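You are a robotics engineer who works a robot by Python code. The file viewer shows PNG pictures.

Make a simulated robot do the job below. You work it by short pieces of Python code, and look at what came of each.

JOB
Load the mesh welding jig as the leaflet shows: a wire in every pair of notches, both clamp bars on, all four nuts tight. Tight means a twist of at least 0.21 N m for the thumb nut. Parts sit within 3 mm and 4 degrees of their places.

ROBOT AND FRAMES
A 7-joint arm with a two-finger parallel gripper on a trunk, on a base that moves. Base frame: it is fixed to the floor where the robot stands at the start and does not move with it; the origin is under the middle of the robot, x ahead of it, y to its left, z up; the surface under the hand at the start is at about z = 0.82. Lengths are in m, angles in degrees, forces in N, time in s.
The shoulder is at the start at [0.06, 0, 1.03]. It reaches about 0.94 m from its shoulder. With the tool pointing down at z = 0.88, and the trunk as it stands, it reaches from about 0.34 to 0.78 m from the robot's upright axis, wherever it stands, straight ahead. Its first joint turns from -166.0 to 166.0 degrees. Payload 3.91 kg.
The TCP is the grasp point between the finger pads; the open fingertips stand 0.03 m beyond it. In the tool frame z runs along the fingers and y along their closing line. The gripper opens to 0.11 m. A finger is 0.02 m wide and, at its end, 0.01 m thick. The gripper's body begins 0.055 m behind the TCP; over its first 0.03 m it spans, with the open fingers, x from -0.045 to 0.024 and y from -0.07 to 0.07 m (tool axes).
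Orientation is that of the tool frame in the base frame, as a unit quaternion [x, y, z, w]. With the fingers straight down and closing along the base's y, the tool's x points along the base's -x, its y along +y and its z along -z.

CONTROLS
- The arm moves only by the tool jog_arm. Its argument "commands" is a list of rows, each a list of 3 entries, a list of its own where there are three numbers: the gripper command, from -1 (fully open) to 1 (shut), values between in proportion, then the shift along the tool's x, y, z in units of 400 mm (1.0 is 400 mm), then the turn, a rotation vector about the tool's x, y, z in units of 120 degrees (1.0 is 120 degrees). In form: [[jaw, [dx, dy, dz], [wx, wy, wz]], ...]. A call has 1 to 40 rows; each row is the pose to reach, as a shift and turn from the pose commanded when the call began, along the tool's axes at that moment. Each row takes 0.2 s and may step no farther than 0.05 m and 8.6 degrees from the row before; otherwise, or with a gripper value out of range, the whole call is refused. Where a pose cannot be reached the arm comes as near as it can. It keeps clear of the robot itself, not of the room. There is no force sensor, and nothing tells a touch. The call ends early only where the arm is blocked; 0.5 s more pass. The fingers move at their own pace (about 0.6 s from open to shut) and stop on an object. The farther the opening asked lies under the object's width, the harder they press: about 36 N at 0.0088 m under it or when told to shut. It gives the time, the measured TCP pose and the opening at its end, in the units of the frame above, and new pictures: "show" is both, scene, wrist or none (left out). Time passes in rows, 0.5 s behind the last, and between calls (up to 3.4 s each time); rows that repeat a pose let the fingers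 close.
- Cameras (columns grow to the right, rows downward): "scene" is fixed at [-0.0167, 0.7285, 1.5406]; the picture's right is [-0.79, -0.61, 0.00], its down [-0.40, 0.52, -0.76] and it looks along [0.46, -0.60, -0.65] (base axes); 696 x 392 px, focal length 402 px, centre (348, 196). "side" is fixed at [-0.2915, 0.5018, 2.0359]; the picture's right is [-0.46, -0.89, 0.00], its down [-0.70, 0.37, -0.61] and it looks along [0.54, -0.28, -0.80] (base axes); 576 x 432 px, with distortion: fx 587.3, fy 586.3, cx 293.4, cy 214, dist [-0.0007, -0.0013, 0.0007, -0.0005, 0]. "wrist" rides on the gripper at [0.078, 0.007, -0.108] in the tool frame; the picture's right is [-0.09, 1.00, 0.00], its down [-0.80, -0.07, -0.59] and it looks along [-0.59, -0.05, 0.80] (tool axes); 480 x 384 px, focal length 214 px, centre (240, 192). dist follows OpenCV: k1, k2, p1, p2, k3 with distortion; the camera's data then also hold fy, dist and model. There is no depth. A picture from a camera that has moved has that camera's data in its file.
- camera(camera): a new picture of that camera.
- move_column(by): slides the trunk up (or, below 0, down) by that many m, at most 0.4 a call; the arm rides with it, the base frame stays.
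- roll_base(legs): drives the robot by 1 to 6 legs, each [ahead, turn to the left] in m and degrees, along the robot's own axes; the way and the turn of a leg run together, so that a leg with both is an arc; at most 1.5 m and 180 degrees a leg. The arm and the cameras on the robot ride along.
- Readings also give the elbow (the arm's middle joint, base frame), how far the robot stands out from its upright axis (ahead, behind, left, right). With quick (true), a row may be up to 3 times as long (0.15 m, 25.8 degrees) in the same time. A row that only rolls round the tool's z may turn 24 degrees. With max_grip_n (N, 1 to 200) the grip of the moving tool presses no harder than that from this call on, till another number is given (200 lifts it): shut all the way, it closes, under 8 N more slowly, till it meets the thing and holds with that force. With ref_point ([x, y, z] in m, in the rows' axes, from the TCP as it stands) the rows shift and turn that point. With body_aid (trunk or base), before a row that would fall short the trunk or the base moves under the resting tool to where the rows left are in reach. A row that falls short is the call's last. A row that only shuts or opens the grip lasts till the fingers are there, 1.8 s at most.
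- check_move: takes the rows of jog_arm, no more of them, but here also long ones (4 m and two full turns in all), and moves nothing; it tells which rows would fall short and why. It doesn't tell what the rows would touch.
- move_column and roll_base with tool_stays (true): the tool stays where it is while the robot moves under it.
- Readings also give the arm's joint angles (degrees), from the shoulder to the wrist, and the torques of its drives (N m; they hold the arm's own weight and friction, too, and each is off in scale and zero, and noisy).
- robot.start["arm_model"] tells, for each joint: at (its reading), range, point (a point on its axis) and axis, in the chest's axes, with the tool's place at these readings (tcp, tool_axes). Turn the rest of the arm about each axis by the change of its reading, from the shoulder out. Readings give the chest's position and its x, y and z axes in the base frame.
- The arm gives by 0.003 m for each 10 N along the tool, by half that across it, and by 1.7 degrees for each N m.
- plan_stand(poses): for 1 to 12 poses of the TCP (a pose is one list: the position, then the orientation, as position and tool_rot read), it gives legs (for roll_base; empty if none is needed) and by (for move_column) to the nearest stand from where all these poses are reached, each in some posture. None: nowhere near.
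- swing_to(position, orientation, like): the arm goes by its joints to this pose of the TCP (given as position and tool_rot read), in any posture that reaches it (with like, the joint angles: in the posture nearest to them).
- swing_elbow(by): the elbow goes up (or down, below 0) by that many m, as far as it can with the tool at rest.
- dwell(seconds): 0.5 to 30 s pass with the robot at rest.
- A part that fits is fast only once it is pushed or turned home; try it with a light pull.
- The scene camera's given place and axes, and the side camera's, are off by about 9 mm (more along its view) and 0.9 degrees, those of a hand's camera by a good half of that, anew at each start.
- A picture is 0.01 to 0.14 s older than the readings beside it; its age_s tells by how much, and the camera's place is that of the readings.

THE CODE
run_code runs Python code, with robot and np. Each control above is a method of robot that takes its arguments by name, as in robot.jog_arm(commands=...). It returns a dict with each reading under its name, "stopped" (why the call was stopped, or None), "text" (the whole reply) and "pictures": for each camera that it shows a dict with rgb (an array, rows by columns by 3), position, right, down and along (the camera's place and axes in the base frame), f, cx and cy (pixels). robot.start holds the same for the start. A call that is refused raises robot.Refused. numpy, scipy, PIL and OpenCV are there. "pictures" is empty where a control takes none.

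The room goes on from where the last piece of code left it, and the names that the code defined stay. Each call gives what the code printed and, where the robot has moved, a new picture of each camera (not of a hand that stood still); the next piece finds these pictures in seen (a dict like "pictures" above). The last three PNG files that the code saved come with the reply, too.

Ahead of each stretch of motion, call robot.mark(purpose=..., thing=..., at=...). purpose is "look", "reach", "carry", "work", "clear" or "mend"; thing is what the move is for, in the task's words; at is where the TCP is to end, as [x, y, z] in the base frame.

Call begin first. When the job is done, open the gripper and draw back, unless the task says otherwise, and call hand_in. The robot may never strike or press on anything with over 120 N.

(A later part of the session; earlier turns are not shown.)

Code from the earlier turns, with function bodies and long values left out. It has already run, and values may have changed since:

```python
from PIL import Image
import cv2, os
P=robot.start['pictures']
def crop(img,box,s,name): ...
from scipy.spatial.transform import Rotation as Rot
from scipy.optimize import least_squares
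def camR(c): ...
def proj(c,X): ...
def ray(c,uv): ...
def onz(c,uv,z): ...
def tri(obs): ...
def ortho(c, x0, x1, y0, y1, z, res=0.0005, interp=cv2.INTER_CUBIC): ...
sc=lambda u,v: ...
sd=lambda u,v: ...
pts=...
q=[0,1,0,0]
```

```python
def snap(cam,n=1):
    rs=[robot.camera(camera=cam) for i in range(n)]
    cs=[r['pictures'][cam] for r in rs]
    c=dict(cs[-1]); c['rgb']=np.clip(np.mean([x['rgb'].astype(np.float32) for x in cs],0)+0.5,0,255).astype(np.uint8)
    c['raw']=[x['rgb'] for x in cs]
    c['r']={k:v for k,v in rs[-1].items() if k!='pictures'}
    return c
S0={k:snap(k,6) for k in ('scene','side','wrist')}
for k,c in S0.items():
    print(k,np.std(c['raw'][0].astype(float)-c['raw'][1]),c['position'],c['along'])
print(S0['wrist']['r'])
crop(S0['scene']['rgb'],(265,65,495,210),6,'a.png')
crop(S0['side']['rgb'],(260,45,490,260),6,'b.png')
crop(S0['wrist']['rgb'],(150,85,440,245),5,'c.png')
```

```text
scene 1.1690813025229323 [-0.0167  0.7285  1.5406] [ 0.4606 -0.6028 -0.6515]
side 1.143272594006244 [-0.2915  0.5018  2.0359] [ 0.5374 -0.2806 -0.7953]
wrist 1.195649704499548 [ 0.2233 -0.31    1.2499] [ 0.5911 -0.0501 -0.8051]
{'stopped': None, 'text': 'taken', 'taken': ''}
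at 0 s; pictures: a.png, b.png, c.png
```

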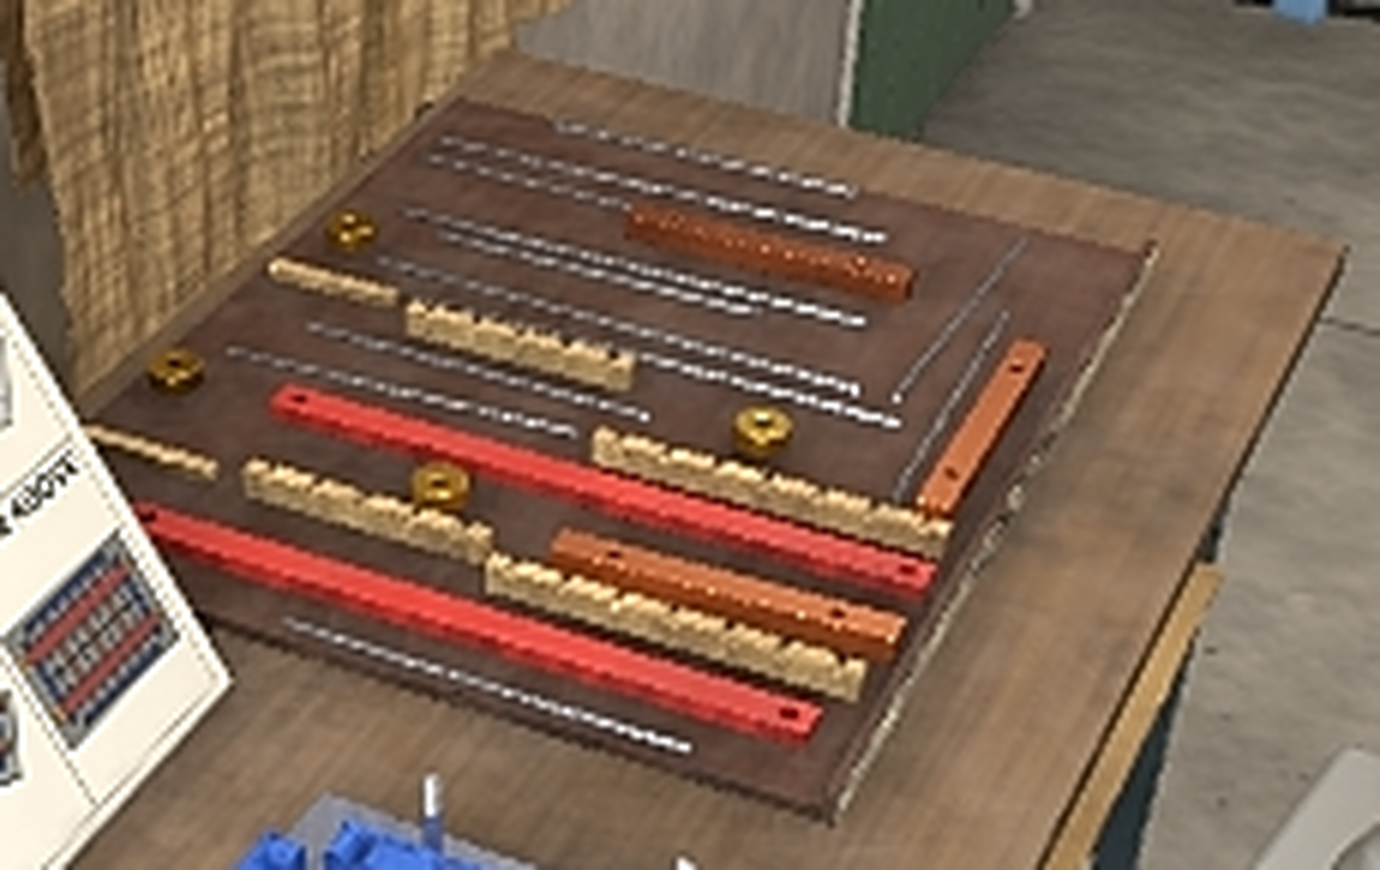

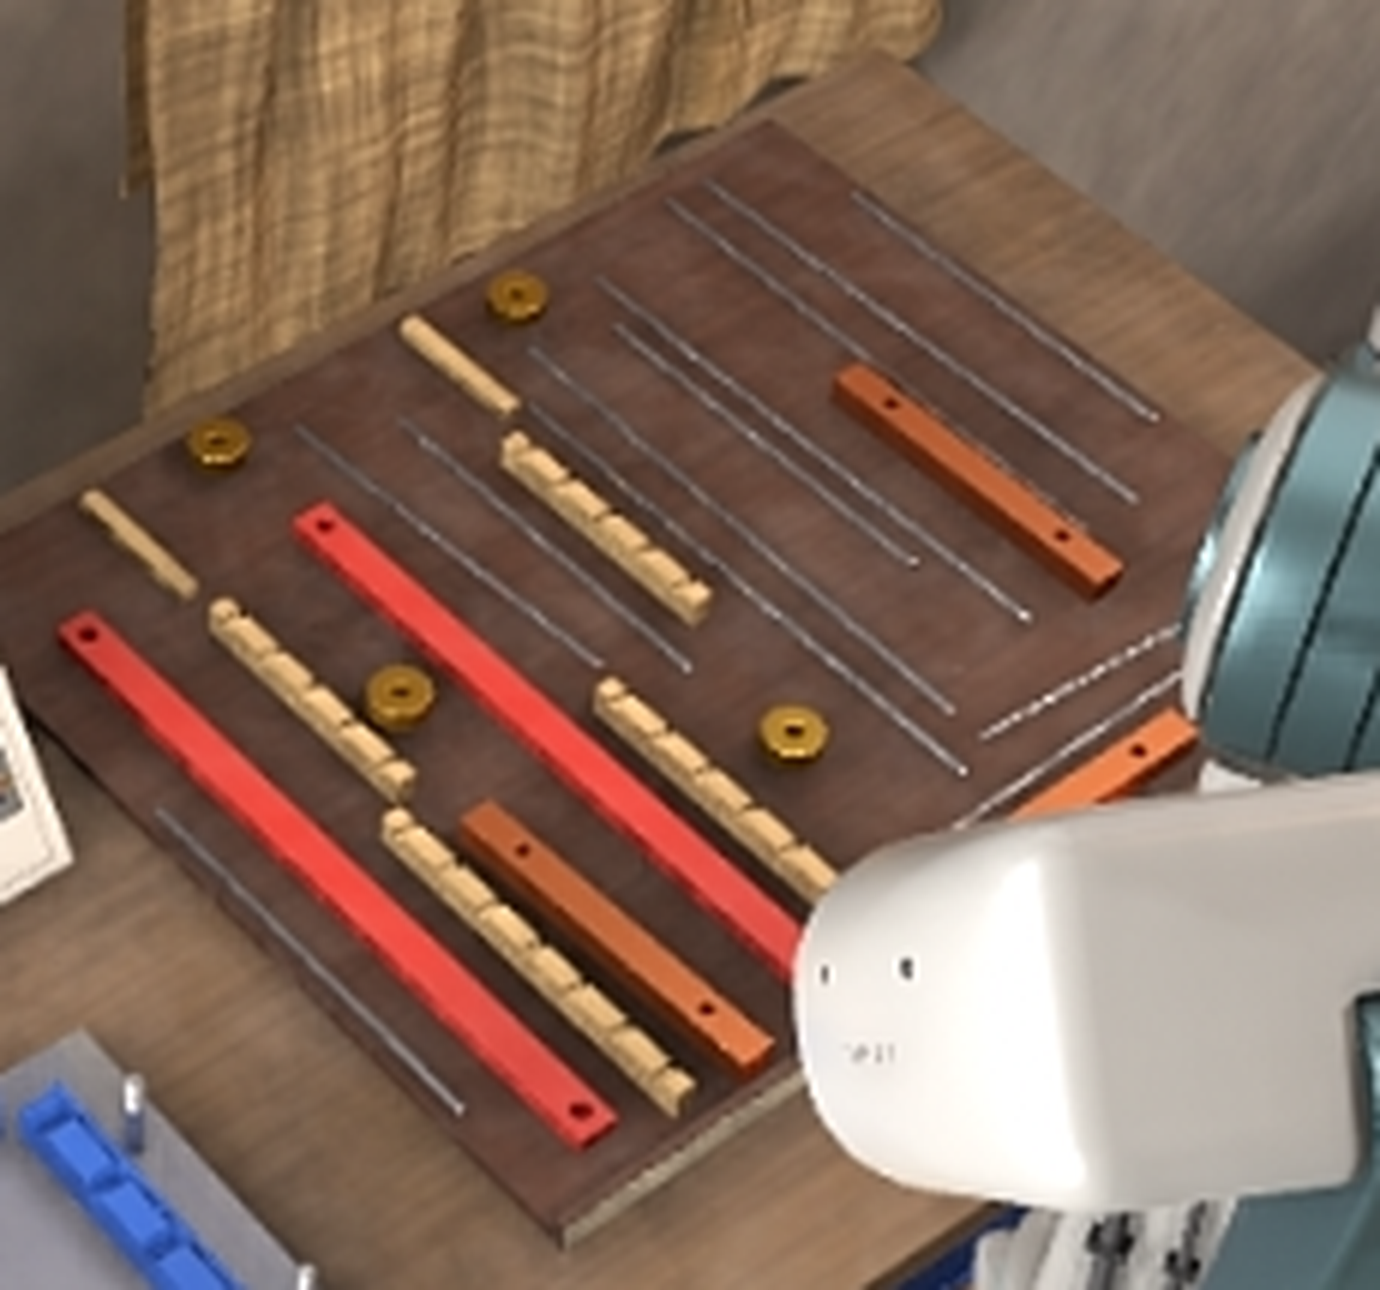

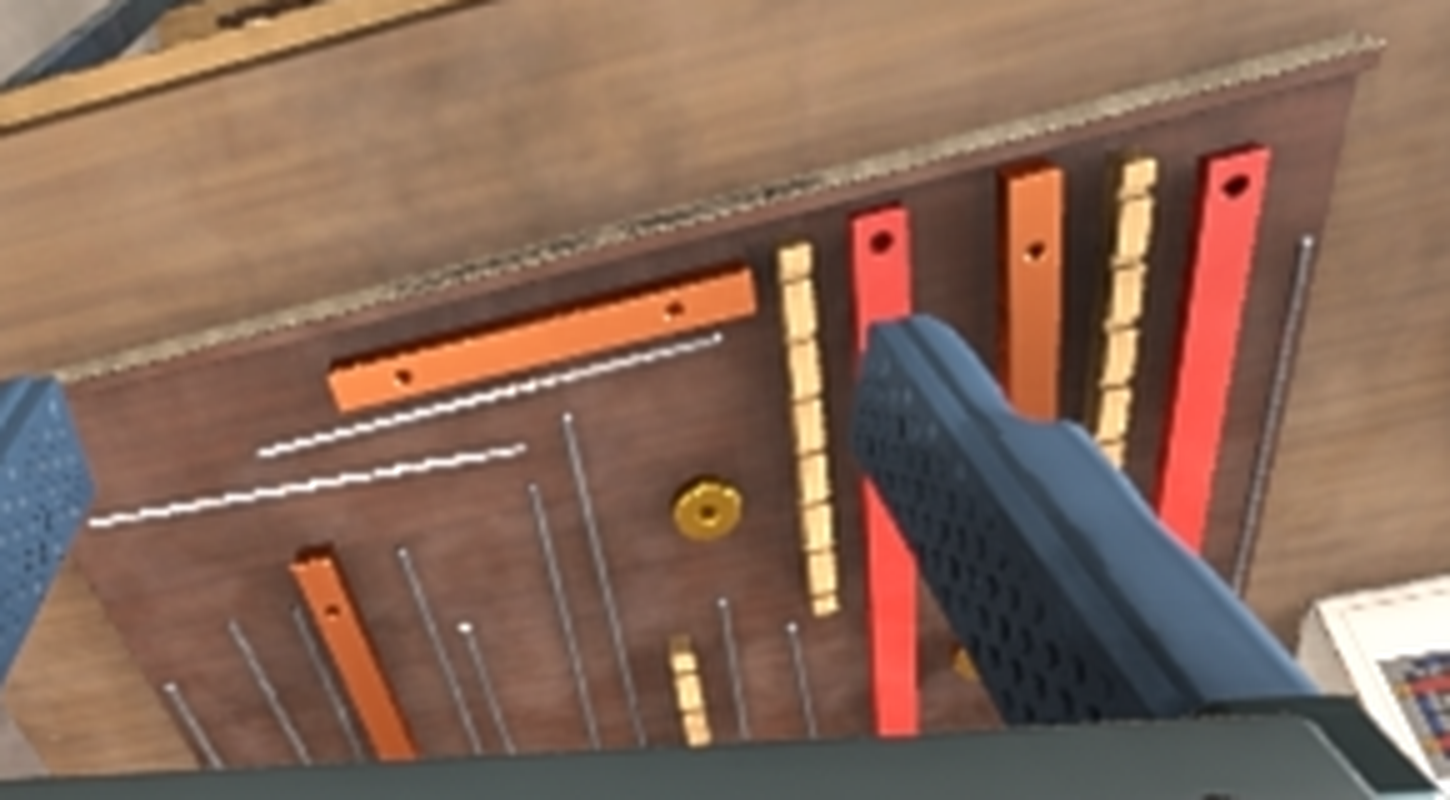

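```python
a_=lambda u,v:np.array([265+u/6,65+v/6]); b_=lambda u,v:np.array([260+u/6,45+v/6]); c_=lambda u,v:np.array([150+u/5,85+v/5])
raw={'CAn':((836,612),(706,1008),(1035,249)),'CAf':((615,555),(522,850),None),
'CBl':((951,473),None,(674,308)),'CBr':((1016,369),(1137,750),(404,375)),
'CCn':((858,270),(1061,535),(332,609)),'CCf':((668,220),(890,403),None),
'R1n':((789,713),(581,1111),(1235,184)),'R1f':((147,514),(87,634),None),
'R2n':((906,569),None,(881,240)),'R2f':((297,399),(324,526),None),
'N1':((763,423),(793,731),(707,512)),'N2':((440,482),(399,692),None),'N3':((175,365),(217,441),None),'N4':((350,225),(517,294),None),
'wS1n':((690,747),(461,1110),(1307,239)),'wS1f':((285,622),(158,810),None),
'wS2n':((577,433),(601,665),(792,627)),'wS2f':((228,350),(296,427),None),
'wS3n':((650,417),(689,669),(723,601)),'wS3f':((307,327),(400,420),None),
'wL1n':((900,423),(965,772),(568,416)),
'wL2n':((860,390),(952,712),(533,486)),'wL2f':((375,260),(529,346),None),
'wS4n':((757,311),(915,563),(465,627)),'wS4f':((440,235),(614,326),None),
'wL3n':((866,322),(1027,617),(403,551)),'wL3f':((403,211),(598,278),None),
'wL4n':(None,None,(295,606)),'wL4f':((428,158),(667,201),None),
'wL5n':((886,238),(1135,499),(233,623)),'wL5f':((440,142),(706,180),None),
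'wS5n':((857,191),(1156,416),(170,686)),'wS5f':((555,125),(853,193),None),
'wS6l':((897,399),(981,739),(525,447)),'wS6r':((1026,240),None,(88,524)),
'wS7l':(None,None,(720,337)),'wS7r':((1006,313),None,(258,455)),
'Bnl':((835,805),(561,1230),None),'Bfr':((462,97),(768,120),None),'Tfr':((510,50),(880,48),None),'Tnr':((1345,248),None,None)}
OBS=[]  # (view, point, uv, sigma)
for k,(a,b,c) in raw.items():
    s=0.6 if k[0] in 'wBT' else 0.3
    if a: OBS.append(('scene',k,a_(*a),s))
    if b: OBS.append(('side',k,b_(*b),s))
    if c: OBS.append(('w0',k,c_(*c),s))
OBS.append(('w0','Tnr',np.array([60+88/3.5,457/3.5]),0.6))
for k,(a,b) in pts.items():
    OBS.append(('scene',k,sc(*a),0.4)); OBS.append(('side',k,sd(*b),0.4))
OBS.append(('w0','c_far_right',np.array([130+1275/4,80+383/4]),0.5))
OBS.append(('scene','shelf',np.array([263.5,35.5]),1)); OBS.append(('side','shelf',np.array([251,52.]),1))
OBS.append(('scene','lf_tl',np.array([95+40/5,70+515/5]),.5)); OBS.append(('side','lf_tl',np.array([65+38/5,75+437/5]),.5))
OBS.append(('scene','lf_tr',np.array([95+752/5,70+55/5]),.5)); OBS.append(('side','lf_tr',np.array([65+838/5,75+41/5]),.5))
OBS.append(('scene','lf_br',np.array([95+1043/5,70+543/5]),.5)); OBS.append(('side','lf_br',np.array([65+1036/5,75+568/5]),.5))
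OBS.append(('scene','lf_bl',np.array([95+535/5,70+1103/5]),.5)); OBS.append(('side','lf_bl',np.array([65+338/5,75+983/5]),.5))
VIEWS={'scene':S0['scene'],'side':S0['side'],'w0':S0['wrist']}
def adj(c,p):
    R=camR(c); d=dict(c)
    d['position']=c['position']+p[:3]@R
    R2=Rot.from_rotvec(p[3:6]).as_matrix().T@R
    d['right'],d['down'],d['along']=R2
    return d
def group(k):
    if k[0]=='w': return 'wire'
    if k[0]=='C': return 'cop'
    if k[0]=='R': return 'red'
    if k[0]=='N': return 'nut'
    if k[:2]=='c_': return 'plate'
    if k[0]=='p' and len(k)==2: return 'pin'
    if k[0]=='s' and len(k)==2: return 'stud'
    if k[0]=='T': return 'table'
    if k[0]=='B': return 'board'
    if k[:4]=='lf_t': return 'lft'
    if k[:4]=='lf_b': return 'lfb'
    return k
def BA(OBS,verbose=True):
    names=sorted({o[1] for o in OBS}); gs=sorted({group(k) for k in names})
    X0={}
    for k in names:
        ob=[(VIEWS[o[0]],o[2]) for o in OBS if o[1]==k]
        X0[k]=tri(ob)[0] if len(ob)>1 else onz(ob[0][0],ob[0][1],0.835)
    z0=[np.median([X0[k][2] for k in names if group(k)==g]) for g in gs]
    x0=np.concatenate([np.zeros(18),z0,np.concatenate([X0[k][:2] for k in names])])
    gi=np.array([gs.index(group(k)) for k in names])
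    byv={}
    for o in OBS: byv.setdefault(o[0],[]).append(o)
    byv={v:(np.array([names.index(o[1]) for o in l]),np.array([o[2] for o in l]),np.array([o[3] for o in l])) for v,l in byv.items()}
    def unpack(x):
        X=np.c_[x[18+len(gs):].reshape(-1,2),x[18:18+len(gs)][gi]]
        return {'scene':x[:6],'side':x[6:12],'wrist':x[12:18]},X
    def res(x):
        cp,X=unpack(x); r=[]
        for v,(i,uv,s) in byv.items():
            c=adj(VIEWS[v],cp.get(v,cp['wrist']))
            r.append(((proj(c,X[i])-uv)/s[:,None]).ravel())
        for v,f in (('scene',1),('side',1),('wrist',0.55)):
            r.append(cp[v]/(f*np.array([.005,.005,.008,.009,.009,.009])))
        r.append([(x[18+gs.index('table')]-0.82)/0.004])
        return np.concatenate(r)
    s=least_squares(res,x0,loss='soft_l1',x_scale=0.001)
    cp,X=unpack(s.x)
    if verbose:
        print('rms',np.sqrt(np.mean(s.fun**2)),cp); print(dict(zip(gs,np.round(s.x[18:18+len(gs)],4))))
    return cp,dict(zip(names,X))
CP,PT=BA(OBS)
for k,v in PT.items(): print(k,v)
for k in ['S1','S2','S3','S4','S5','L2','L3','L4','L5']: print(k,np.linalg.norm(PT['w'+k+'n']-PT['w'+k+'f']))
for a,b in [('CAn','CAf'),('CBl','CBr'),('CCn','CCf'),('R1n','R1f'),('R2n','R2f'),('p1','p4'),('p2','p5'),('p3','p6'),('p1','p2'),('p2','p3'),('s1','s3'),('s2','s4'),('s1','s2'),('s3','s4')]:
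    d=PT[b]-PT[a]; print(a,b,np.linalg.norm(d).round(4),np.degrees(np.arctan2(d[1],d[0])).round(2))
```

```text
rms 0.5568334294308195 {'scene': array([-0.007 ,  0.0023,  0.0054, -0.0089,  0.0185,  0.0023]), 'side': array([ 0.0026,  0.0019, -0.0033, -0.0088, -0.0008, -0.0039]), 'wrist': array([-0.0005, -0.0002,  0.0005,  0.0018, -0.0013, -0.0056])}
{'board': np.float64(0.8401), 'cop': np.float64(0.8502), 'lfb': np.float64(0.832), 'lft': np.float64(1.0897), 'nut': np.float64(0.8505), 'pin': np.float64(0.8466), 'plate': np.float64(0.838), 'red': np.float64(0.845), 'shelf': np.float64(1.2027), 'stud': np.float64(0.887), 'table': np.float64(0.8231), 'wire': np.float64(0.8384)}
Bfr [ 0.8832 -0.4472  0.8401]
Bnl [0.334  0.008  0.8401]
CAf [ 0.5074 -0.075   0.8502]
CAn [ 0.3974 -0.0998  0.8502]
CBl [ 0.4106 -0.2373  0.8502]
CBr [ 0.4315 -0.3482  0.8502]
CCf [ 0.6693 -0.376   0.8502]
CCn [ 0.5563 -0.3966  0.8502]
N1 [ 0.5116 -0.2183  0.8505]
N2 [ 0.6126 -0.0725  0.8505]
N3 [ 0.7938 -0.0743  0.8505]
N4 [ 0.8181 -0.2544  0.8505]
R1f [0.7143 0.0344 0.845 ]
R1n [ 0.3794 -0.0281  0.845 ]
R2f [ 0.7254 -0.0952  0.845 ]
R2n [ 0.391  -0.1573  0.845 ]
Tfr [ 0.9228 -0.5491  0.8231]
Tnr [ 0.3546 -0.6398  0.8231]
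c_far_left [0.4548 0.5072 0.838 ]
c_far_right [0.5165 0.1343 0.838 ]
c_near_left [0.2174 0.4663 0.838 ]
c_near_right [0.2793 0.0959 0.838 ]
lf_bl [0.5276 0.5047 0.832 ]
lf_br [0.6054 0.0957 0.832 ]
lf_tl [0.6755 0.5325 1.0897]
lf_tr [0.7527 0.1225 1.0897]
p1 [0.4357 0.2353 0.8466]
p2 [0.4226 0.3104 0.8466]
p3 [0.4102 0.385  0.8466]
p4 [0.3237 0.2175 0.8466]
p5 [0.3113 0.2918 0.8466]
p6 [0.2987 0.3664 0.8466]
s1 [0.4507 0.1432 0.887 ]
s2 [0.3393 0.1243 0.887 ]
s3 [0.3943 0.4773 0.887 ]
s4 [0.2834 0.459  0.887 ]
shelf [0.7044 0.0883 1.2027]
wL1n [ 0.4633 -0.2799  0.8384]
wL2f [ 0.7941 -0.248   0.8384]
wL2n [ 0.4974 -0.2963  0.8384]
wL3f [ 0.82   -0.3048  0.8384]
wL3n [ 0.5303 -0.3603  0.8384]
wL4f [ 0.8529 -0.3673  0.8384]
wL4n [ 0.5616 -0.4175  0.8384]
wL5f [ 0.8589 -0.3931  0.8384]
wL5n [ 0.5695 -0.4514  0.8384]
wS1f [0.6099 0.0515 0.8384]
wS1n [0.4065 0.0124 0.8384]
wS2f [ 0.7958 -0.1186  0.8384]
wS2n [ 0.5947 -0.1687  0.8384]
wS3f [ 0.7772 -0.1654  0.8384]
wS3n [ 0.5739 -0.2044  0.8384]
wS4f [ 0.7851 -0.2937  0.8384]
wS4n [ 0.5829 -0.3338  0.8384]
wS5f [ 0.8151 -0.4554  0.8384]
wS5n [ 0.6115 -0.4938  0.8384]
wS6l [ 0.4771 -0.299   0.8384]
wS6r [ 0.5036 -0.5062  0.8384]
wS7l [ 0.4306 -0.2155  0.8384]
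wS7r [ 0.4722 -0.4191  0.8384]
S1 0.20707307470478412
S2 0.20727206808873364
S3 0.20702839363169614
S4 0.2062109134348979
S5 0.2072021596585925
L2 0.30058431844416017
L3 0.29497354331673287
L4 0.2955799065678824
L5 0.2952503256040278
CAn CAf 0.1128 12.71
CBl CBr 0.1128 -79.33
CCn CCf 0.1149 10.36
R1n R1f 0.3407 10.57
R2n R2f 0.3401 10.53
p1 p4 0.1134 -170.94
p2 p5 0.1128 -170.49
p3 p6 0.113 -170.55
p1 p2 0.0762 99.91
p2 p3 0.0756 99.44
s1 s3 0.3388 99.58
s2 s4 0.3394 99.48
s1 s2 0.113 -170.39
s3 s4 0.1124 -170.66
at 0 s; pictures: none, as the robot has not moved
```

```python
SC=adj(S0['scene'],CP['scene']); SD=adj(S0['side'],CP['side']); W0=adj(S0['wrist'],CP['wrist'])
def Rdown(yaw):  # yaw 0: tool x = -base x
    return Rot.from_euler('z',yaw,degrees=True)*Rot.from_quat([0,1,0,0])
def pose(p,yaw): return list(map(float,p))+list(map(float,Rdown(yaw).as_quat()))
allp=[pose([0.818,-0.254,0.87],10),pose([0.794,-0.074,0.87],10),pose([0.713,-0.475,0.87],10),pose([0.394,0.477,0.93],10),pose([0.283,0.459,0.93],10),pose([0.339,0.124,0.93],10)]
for ps in (allp,allp[:1],allp[1:2],allp[2:3],allp[:3],allp[1:]):
    print(robot.plan_stand(poses=ps)['text'].replace('\n',' '))
# base corner
print('base FL corner',tri([(SC,np.array([330+178/3.5,130+880/3.5])),(SD,np.array([180+410/3.5,220+650/3.5])),(W0,np.array([60+1135/3.5,85/3.5]))]))
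print('base screw',tri([(SC,np.array([330+212/3.5,130+878/3.5])),(SD,np.array([180+447/3.5,220+656/3.5])),(W0,np.array([60+1115/3.5,58/3.5]))]))
print('platform FL',tri([(SC,np.array([330+338/3.5,130+503/3.5])),(SD,np.array([180+466/3.5,220+414/3.5]))]))
print('leg foot',tri([(SC,np.array([330+380/3.5,130+430/3.5])),(W0,np.array([60+438/3.5,272/3.5]))]))
print('low shelf corner',tri([(SC,np.array([330+378/3.5,130+378/3.5])),(W0,np.array([60+430/3.5,308/3.5]))]))
print('apron corner',tri([(SC,np.array([330+483/3.5,130+105/3.5])),(W0,np.array([60+298/3.5,372/3.5]))]))
print('thing on floor',onz(SC,np.array([691,356.]),0.0))
for z in (0.2,0.25,0.3): print(z,onz(W0,np.array([[60+720/3.5,130/3.5],[60+1135/3.5,85/3.5]]),z))
Image.fromarray(np.hstack([ortho(SC,-1.2,1.0,-1.6,0.8,0,0.003),ortho(SD,-1.2,1.0,-1.6,0.8,0,0.003)])).save('a.png')
```

```text
legs: None by: None
legs: [[0.0, -78.7], [0.3824, 0.0], [0.0, 93.7]] by: 0.0
legs: None by: None
legs: [[0.0, -80.5], [0.4562, 0.0], [0.0, 80.5]] by: 0.0
legs: None by: None
legs: None by: None
base FL corner (array([0.2338, 0.2089, 0.2647]), [array([-0.5,  1.1]), array([ 0.6, -1.3]), array([ 0.3, -0.9])])
base screw (array([0.2121, 0.1844, 0.2603]), [array([-0.4,  0.1]), array([0.5, 0.1]), array([ 0.2, -0.1])])
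platform FL (array([0.163 , 0.2138, 0.8715]), [array([-0.1, -0.1]), array([0. , 0.2])])
leg foot (array([ 0.3887, -0.6082,  0.0119]), [array([2.1, 0.8]), array([0.9, 2.3])])
low shelf corner (array([ 0.4146, -0.6084,  0.1056]), [array([1. , 0.4]), array([0.4, 1.1])])
apron corner (array([ 0.3697, -0.6029,  0.5959]), [array([0.2, 0.1]), array([0.1, 0.3])])
thing on floor [-0.6612 -0.7385 -0.    ]
0.2 [[ 0.2396 -0.2126  0.2   ]
 [ 0.2371  0.2428  0.2   ]]
0.25 [[ 0.2389 -0.2172  0.25  ]
 [ 0.2365  0.2164  0.25  ]]
0.3 [[ 0.2381 -0.2219  0.3   ]
 [ 0.2358  0.1901  0.3   ]]
at 0 s; pictures: scene, wrist, side, a.png
```

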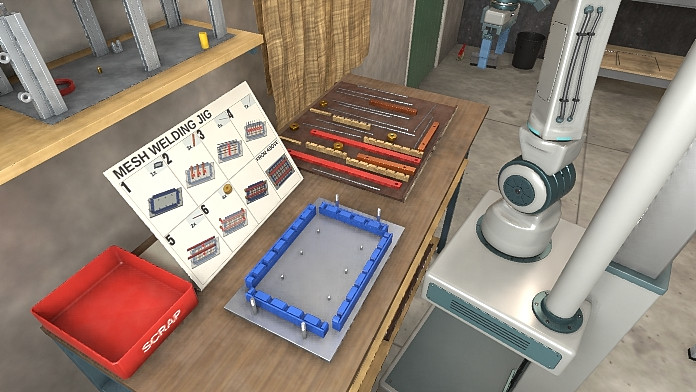

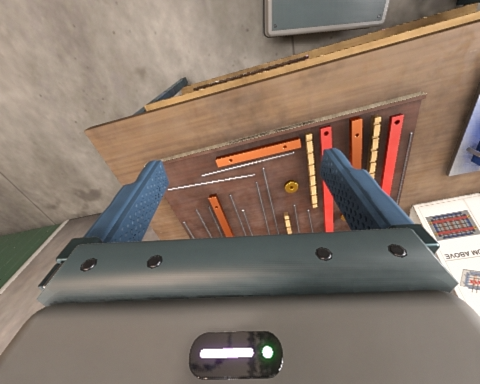

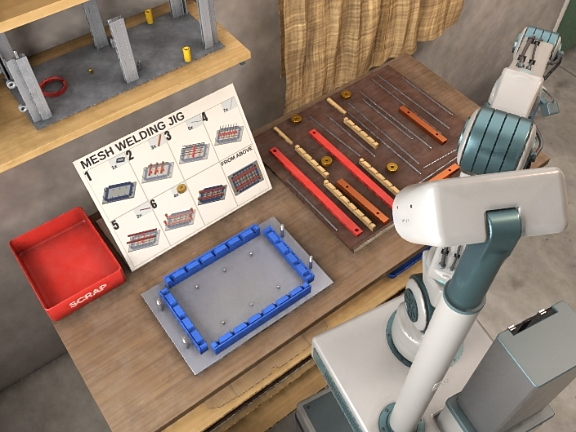

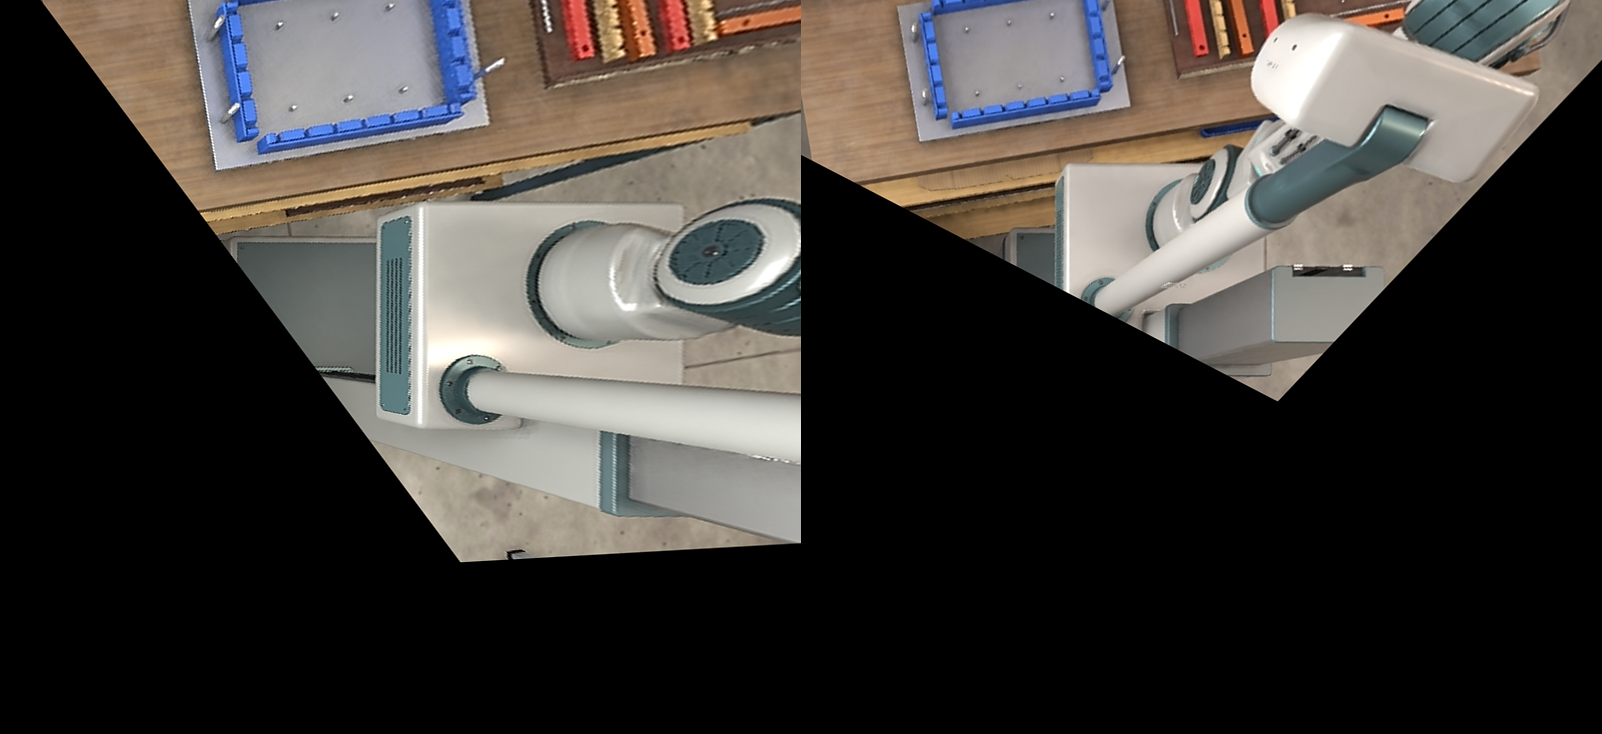

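```python
th=np.radians(10.0); U=np.array([np.cos(th),np.sin(th),0]); V=np.array([-np.sin(th),np.cos(th),0])
def edge_uz(obs):
    A=[];b=[]
    for c,uv in obs:
        d=ray(c,np.array(uv)); n=np.cross(d,V); n/=np.linalg.norm(n)
        A.append([n@U,n[2]]); b.append(n@c['position'])
    A=np.array(A);b=np.array(b); x=np.linalg.lstsq(A,b,rcond=None)[0]; return x,A@x-b
print('low shelf',edge_uz([(W0,(60+900/3.5,178/3.5)),(W0,(60+1200/3.5,84/3.5)),(SC,(330+200/3.5,130+820/3.5)),(SC,(330+300/3.5,130+575/3.5)),(SD,(180+300/3.5,220+700/3.5)),(SD,(180+480/3.5,220+600/3.5))]))
AM=robot.start['arm_model']; q0=np.array(AM['at']); AX=np.array(AM['axis'],float); AX/=np.linalg.norm(AX,axis=1,keepdims=True); AP=np.array(AM['point']); RNG=np.array(AM['range'])
TA=np.array(AM['tool_axes']).T
def fk(q):
    R=np.eye(3); t=np.zeros(3); pts_=[]
    for i in range(7):
        pts_.append(R@AP[i]+t)
        Ri=Rot.from_rotvec(AX[i]*np.radians(q[i]-q0[i])).as_matrix()
        t=t+R@(AP[i]-Ri@AP[i]); R=R@Ri
    return R@np.array(AM['tcp'])+t,R@TA,np.array(pts_)
for q4 in (2,5,10,20,30,40):
    p,R,pp=fk([0,0,0,q4,0,0,0]); print(q4,np.linalg.norm(pp[5]-pp[1]))
print(fk([0,0,0,0,0,0,0]))
# how far does the controller say it reaches?
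p0=np.array([0.3026,-0.3166,1.1417])
for r in (0.76,0.77,0.78,0.79):
  for z in (0.87,0.93):
    d=np.array([r,0,z])-p0
    print(r,z,robot.check_move(commands=[[-1,[-d[0]/.4,d[1]/.4,-d[2]/.4],[0,0,0]]])['text'].replace('\n',' | ')[:300])
```

```text
low shelf (array([0.2837, 0.2329]), array([-0.0095, -0.0052,  0.0101,  0.0031, -0.0117,  0.0131]))
2 0.7312001020942358
5 0.7325940734073221
10 0.7338031515800185
20 0.7320380644222534
30 0.7247110145781526
40 0.7118780514165272
(array([ 0.0599, -0.    ,  0.9351]), array([[ 1.    , -0.0001, -0.    ],
       [ 0.0001,  1.    ,  0.    ],
       [ 0.    , -0.    ,  1.    ]]), array([[ 0.06  ,  0.    , -0.1599],
       [ 0.06  ,  0.    ,  0.0001],
       [ 0.06  , -0.    ,  0.114 ],
       [ 0.0977,  0.    ,  0.3801],
       [ 0.0599, -0.    ,  0.4921],
       [ 0.0599, -0.    ,  0.7301],
       [ 0.0599, -0.    ,  0.8001]]))
0.76 0.87 every row is in reach
0.76 0.93 every row is in reach
0.77 0.87 every row is in reach
0.77 0.93 every row is in reach
0.78 0.87 every row is in reach
0.78 0.93 every row is in reach
0.79 0.87 every row is in reach
0.79 0.93 would fall short: row 1 (row 1: the arm is stretched; short by 0.005 m and 0.0 degrees; the last pose is in reach with the trunk moved by 0.05 m; with body_aid the robot looks for a place from which the rows are in reach)
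at 0 s; pictures: scene, wrist, side
```

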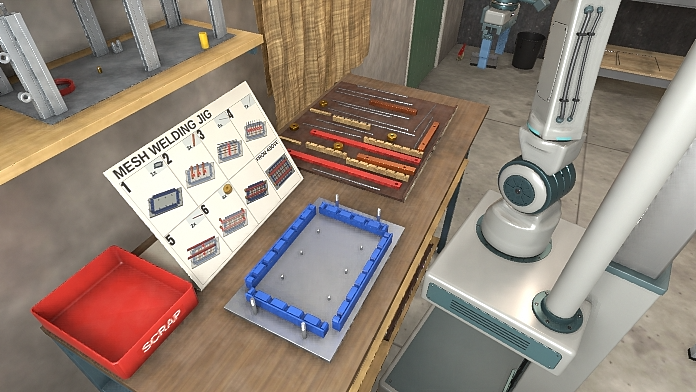

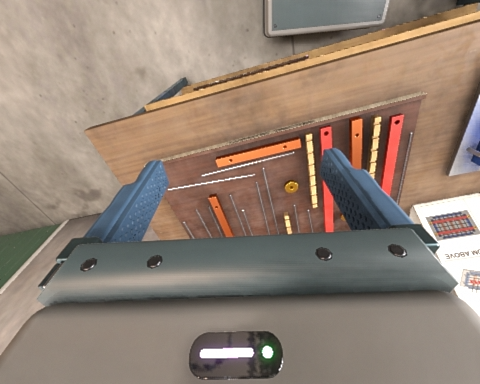

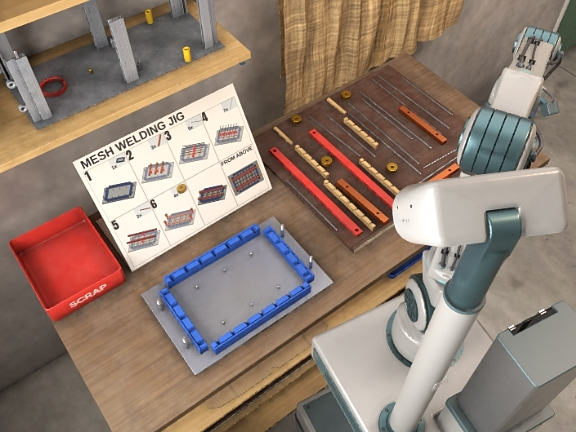

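```python
def brief(r):
    print({k:r.get(k) for k in ('stopped','t','position','tool_rot','grip_width','joint angles','joint torques')})
def base_pose(r):
    ax=np.array(r['chest axes']); return np.array(r['chest position'][:2]), np.degrees(np.arctan2(ax[0][1],ax[0][0]))
robot.mark(purpose='reach',thing='stand at the bench that reaches all parts and the jig',at=[0.40,-0.42,1.14])
r=robot.roll_base(legs=[[-0.17,42]]); print(r['text'])
goal=np.array([0.047,-0.164])
if r['stopped'] is None:
    b,h=base_pose(r); d=goal-b; a=np.degrees(np.arctan2(d[1],d[0])); h0=2*a-10
    r=robot.roll_base(legs=[[0,float(h0-h)]]); print(r['text'])
if r['stopped'] is None:
    b,h=base_pose(r); t=np.radians(10-h)
    rad=(0.018-b@U[:2])/np.sin(t)
    print(b,h,rad,rad*t)
    r=robot.roll_base(legs=[[float(rad*t),float(10-h)]]); print(r['text'])
```

```text
t: 2.6
position: [0.2803, -0.0953, 1.1421]
tool_rot: [-0.353, 0.936, 0.0, 0.0]
grip_width: 0.11
joint angles: [15.4, 2.7, -38.5, 104.1, 1.8, 73.8, -54.4]
joint torques: [0.82, -8.55, -0.37, -7.12, -0.08, -0.07, -0.11]
elbow: [-0.0561, -0.0206, 1.4058]
trunk travel left (down, up): [-0.475, 0.135]
robot x, y, heading: [-0.1547, -0.0561, 41.2]
stands out: [0.357, 0.25, 0.258, 0.386]
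chest position: [-0.1557, -0.0588, 1.0303]
chest axes: [[0.7505, 0.6609, 0.0002], [-0.6609, 0.7505, 0.0], [-0.0001, -0.0001, 1.0]]
t: 7.5
position: [-0.3237, -0.4613, 1.1416]
tool_rot: [0.547, 0.837, 0.0, 0.0]
grip_width: 0.11
joint angles: [15.5, 2.7, -38.5, 104.1, 1.8, 73.8, -54.4]
joint torques: [0.65, -8.32, -0.43, -7.02, -0.17, -0.07, -0.08]
elbow: [-0.1461, -0.1644, 1.4069]
trunk travel left (down, up): [-0.475, 0.135]
robot x, y, heading: [-0.156, -0.0547, -66.6]
stands out: [0.357, 0.251, 0.258, 0.386]
chest position: [-0.1542, -0.0579, 1.0298]
chest axes: [[0.4001, -0.9165, 0.0002], [0.9165, 0.4001, 0.0], [-0.0001, 0.0002, 1.0]]
[-0.1542 -0.0579] -66.41622346301222 0.1850889785368257 0.24685589173599248
t: 11.3
position: [0.4048, -0.426, 1.1414]
tool_rot: [-0.09, 0.996, 0.0, 0.0]
grip_width: 0.11
joint angles: [15.5, 2.7, -38.4, 104.1, 1.7, 73.8, -54.4]
joint torques: [1.11, -8.09, -0.69, -7.24, -0.02, 0.04, -0.13]
elbow: [0.1567, -0.1856, 1.4094]
trunk travel left (down, up): [-0.475, 0.135]
robot x, y, heading: [0.0514, -0.1657, 10.1]
stands out: [0.357, 0.252, 0.258, 0.386]
chest position: [0.0515, -0.1678, 1.0313]
chest axes: [[0.984, 0.178, 0.0001], [-0.178, 0.984, 0.0], [-0.0001, 0.0, 1.0]]
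at 11 s; pictures: scene, wrist, side
```

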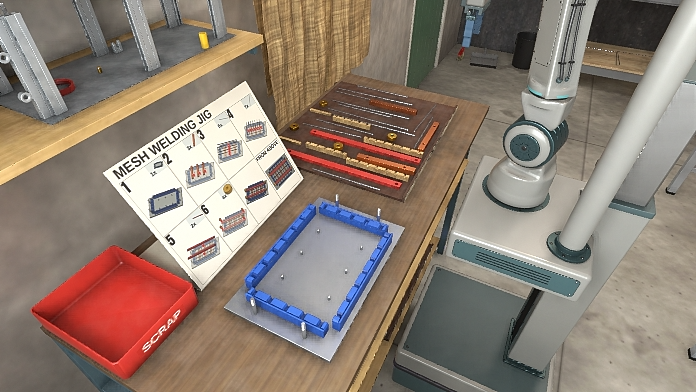

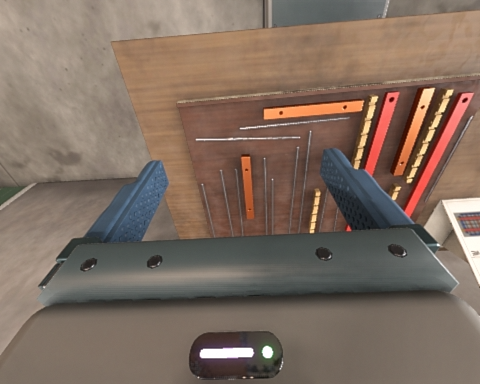

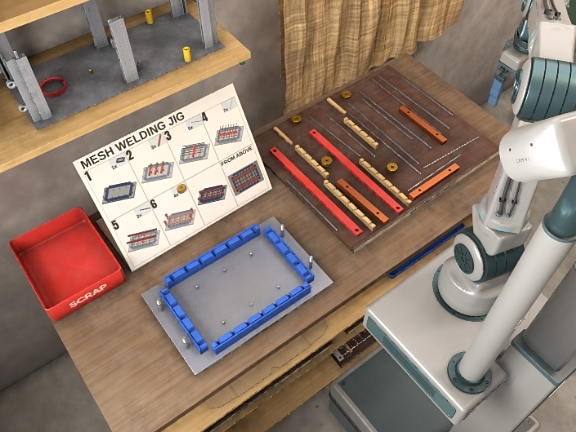

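```python
R_last=r
VIEWS['w1']=snap('wrist',3); VIEWS['side']=snap('side',4)
for c,rr in ((VIEWS['w0'],robot.start),(VIEWS['w1'],r)):
    Rt=Rot.from_quat(rr['tool_rot']).as_matrix()
    print((c['position']-np.array(rr['position']))@Rt, camR(c)@Rt, c['position'])
print(seen['wrist']['position'])
def show(c,box,s,name,marks=None):
    im=Image.fromarray(c['rgb']).crop(box); im=np.array(im.resize((int(im.width*s),int(im.height*s)),Image.BICUBIC))
    if marks is not None:
        for k,X in marks.items():
            X=np.asarray(X,float)
            uv=(proj(c,X) if X.shape[-1]==3 else X); uv=(uv-np.array(box[:2]))*s
            if uv.ndim==2:
                cv2.polylines(im,[np.round((uv-0.5)*16).astype(np.int32)],False,(0,255,0),1,cv2.LINE_AA,4); continue
            if not(0<uv[0]<im.shape[1] and 0<uv[1]<im.shape[0]): continue
            p=tuple(np.round(uv-0.5).astype(int).tolist()); cv2.drawMarker(im,p,(0,255,0),cv2.MARKER_CROSS,7,1)
            if not str(k).startswith('_'): cv2.putText(im,str(k),(p[0]+6,p[1]-6),0,0.4,(0,255,255),1)
    Image.fromarray(im).save(name)
show(adj(VIEWS['w1'],CP['wrist']),(160,70,480,245),5,'a.png',PT)
show(adj(VIEWS['side'],CP['side']),(260,45,510,260),6,'b.png',PT)
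```

```text
[ 0.0785  0.0061 -0.1093] [[-0.0864  0.9963 -0.0013]
 [-0.8032 -0.0704 -0.5916]
 [-0.5895 -0.0501  0.8062]] [ 0.2233 -0.31    1.2499]
[ 0.0786  0.0069 -0.1085] [[-0.0897  0.996  -0.0007]
 [-0.8007 -0.0726 -0.5947]
 [-0.5924 -0.0528  0.8039]] [ 0.3262 -0.4333  1.2499]
[ 0.3262 -0.4333  1.2499]
at 11 s; pictures: a.png, b.png
```

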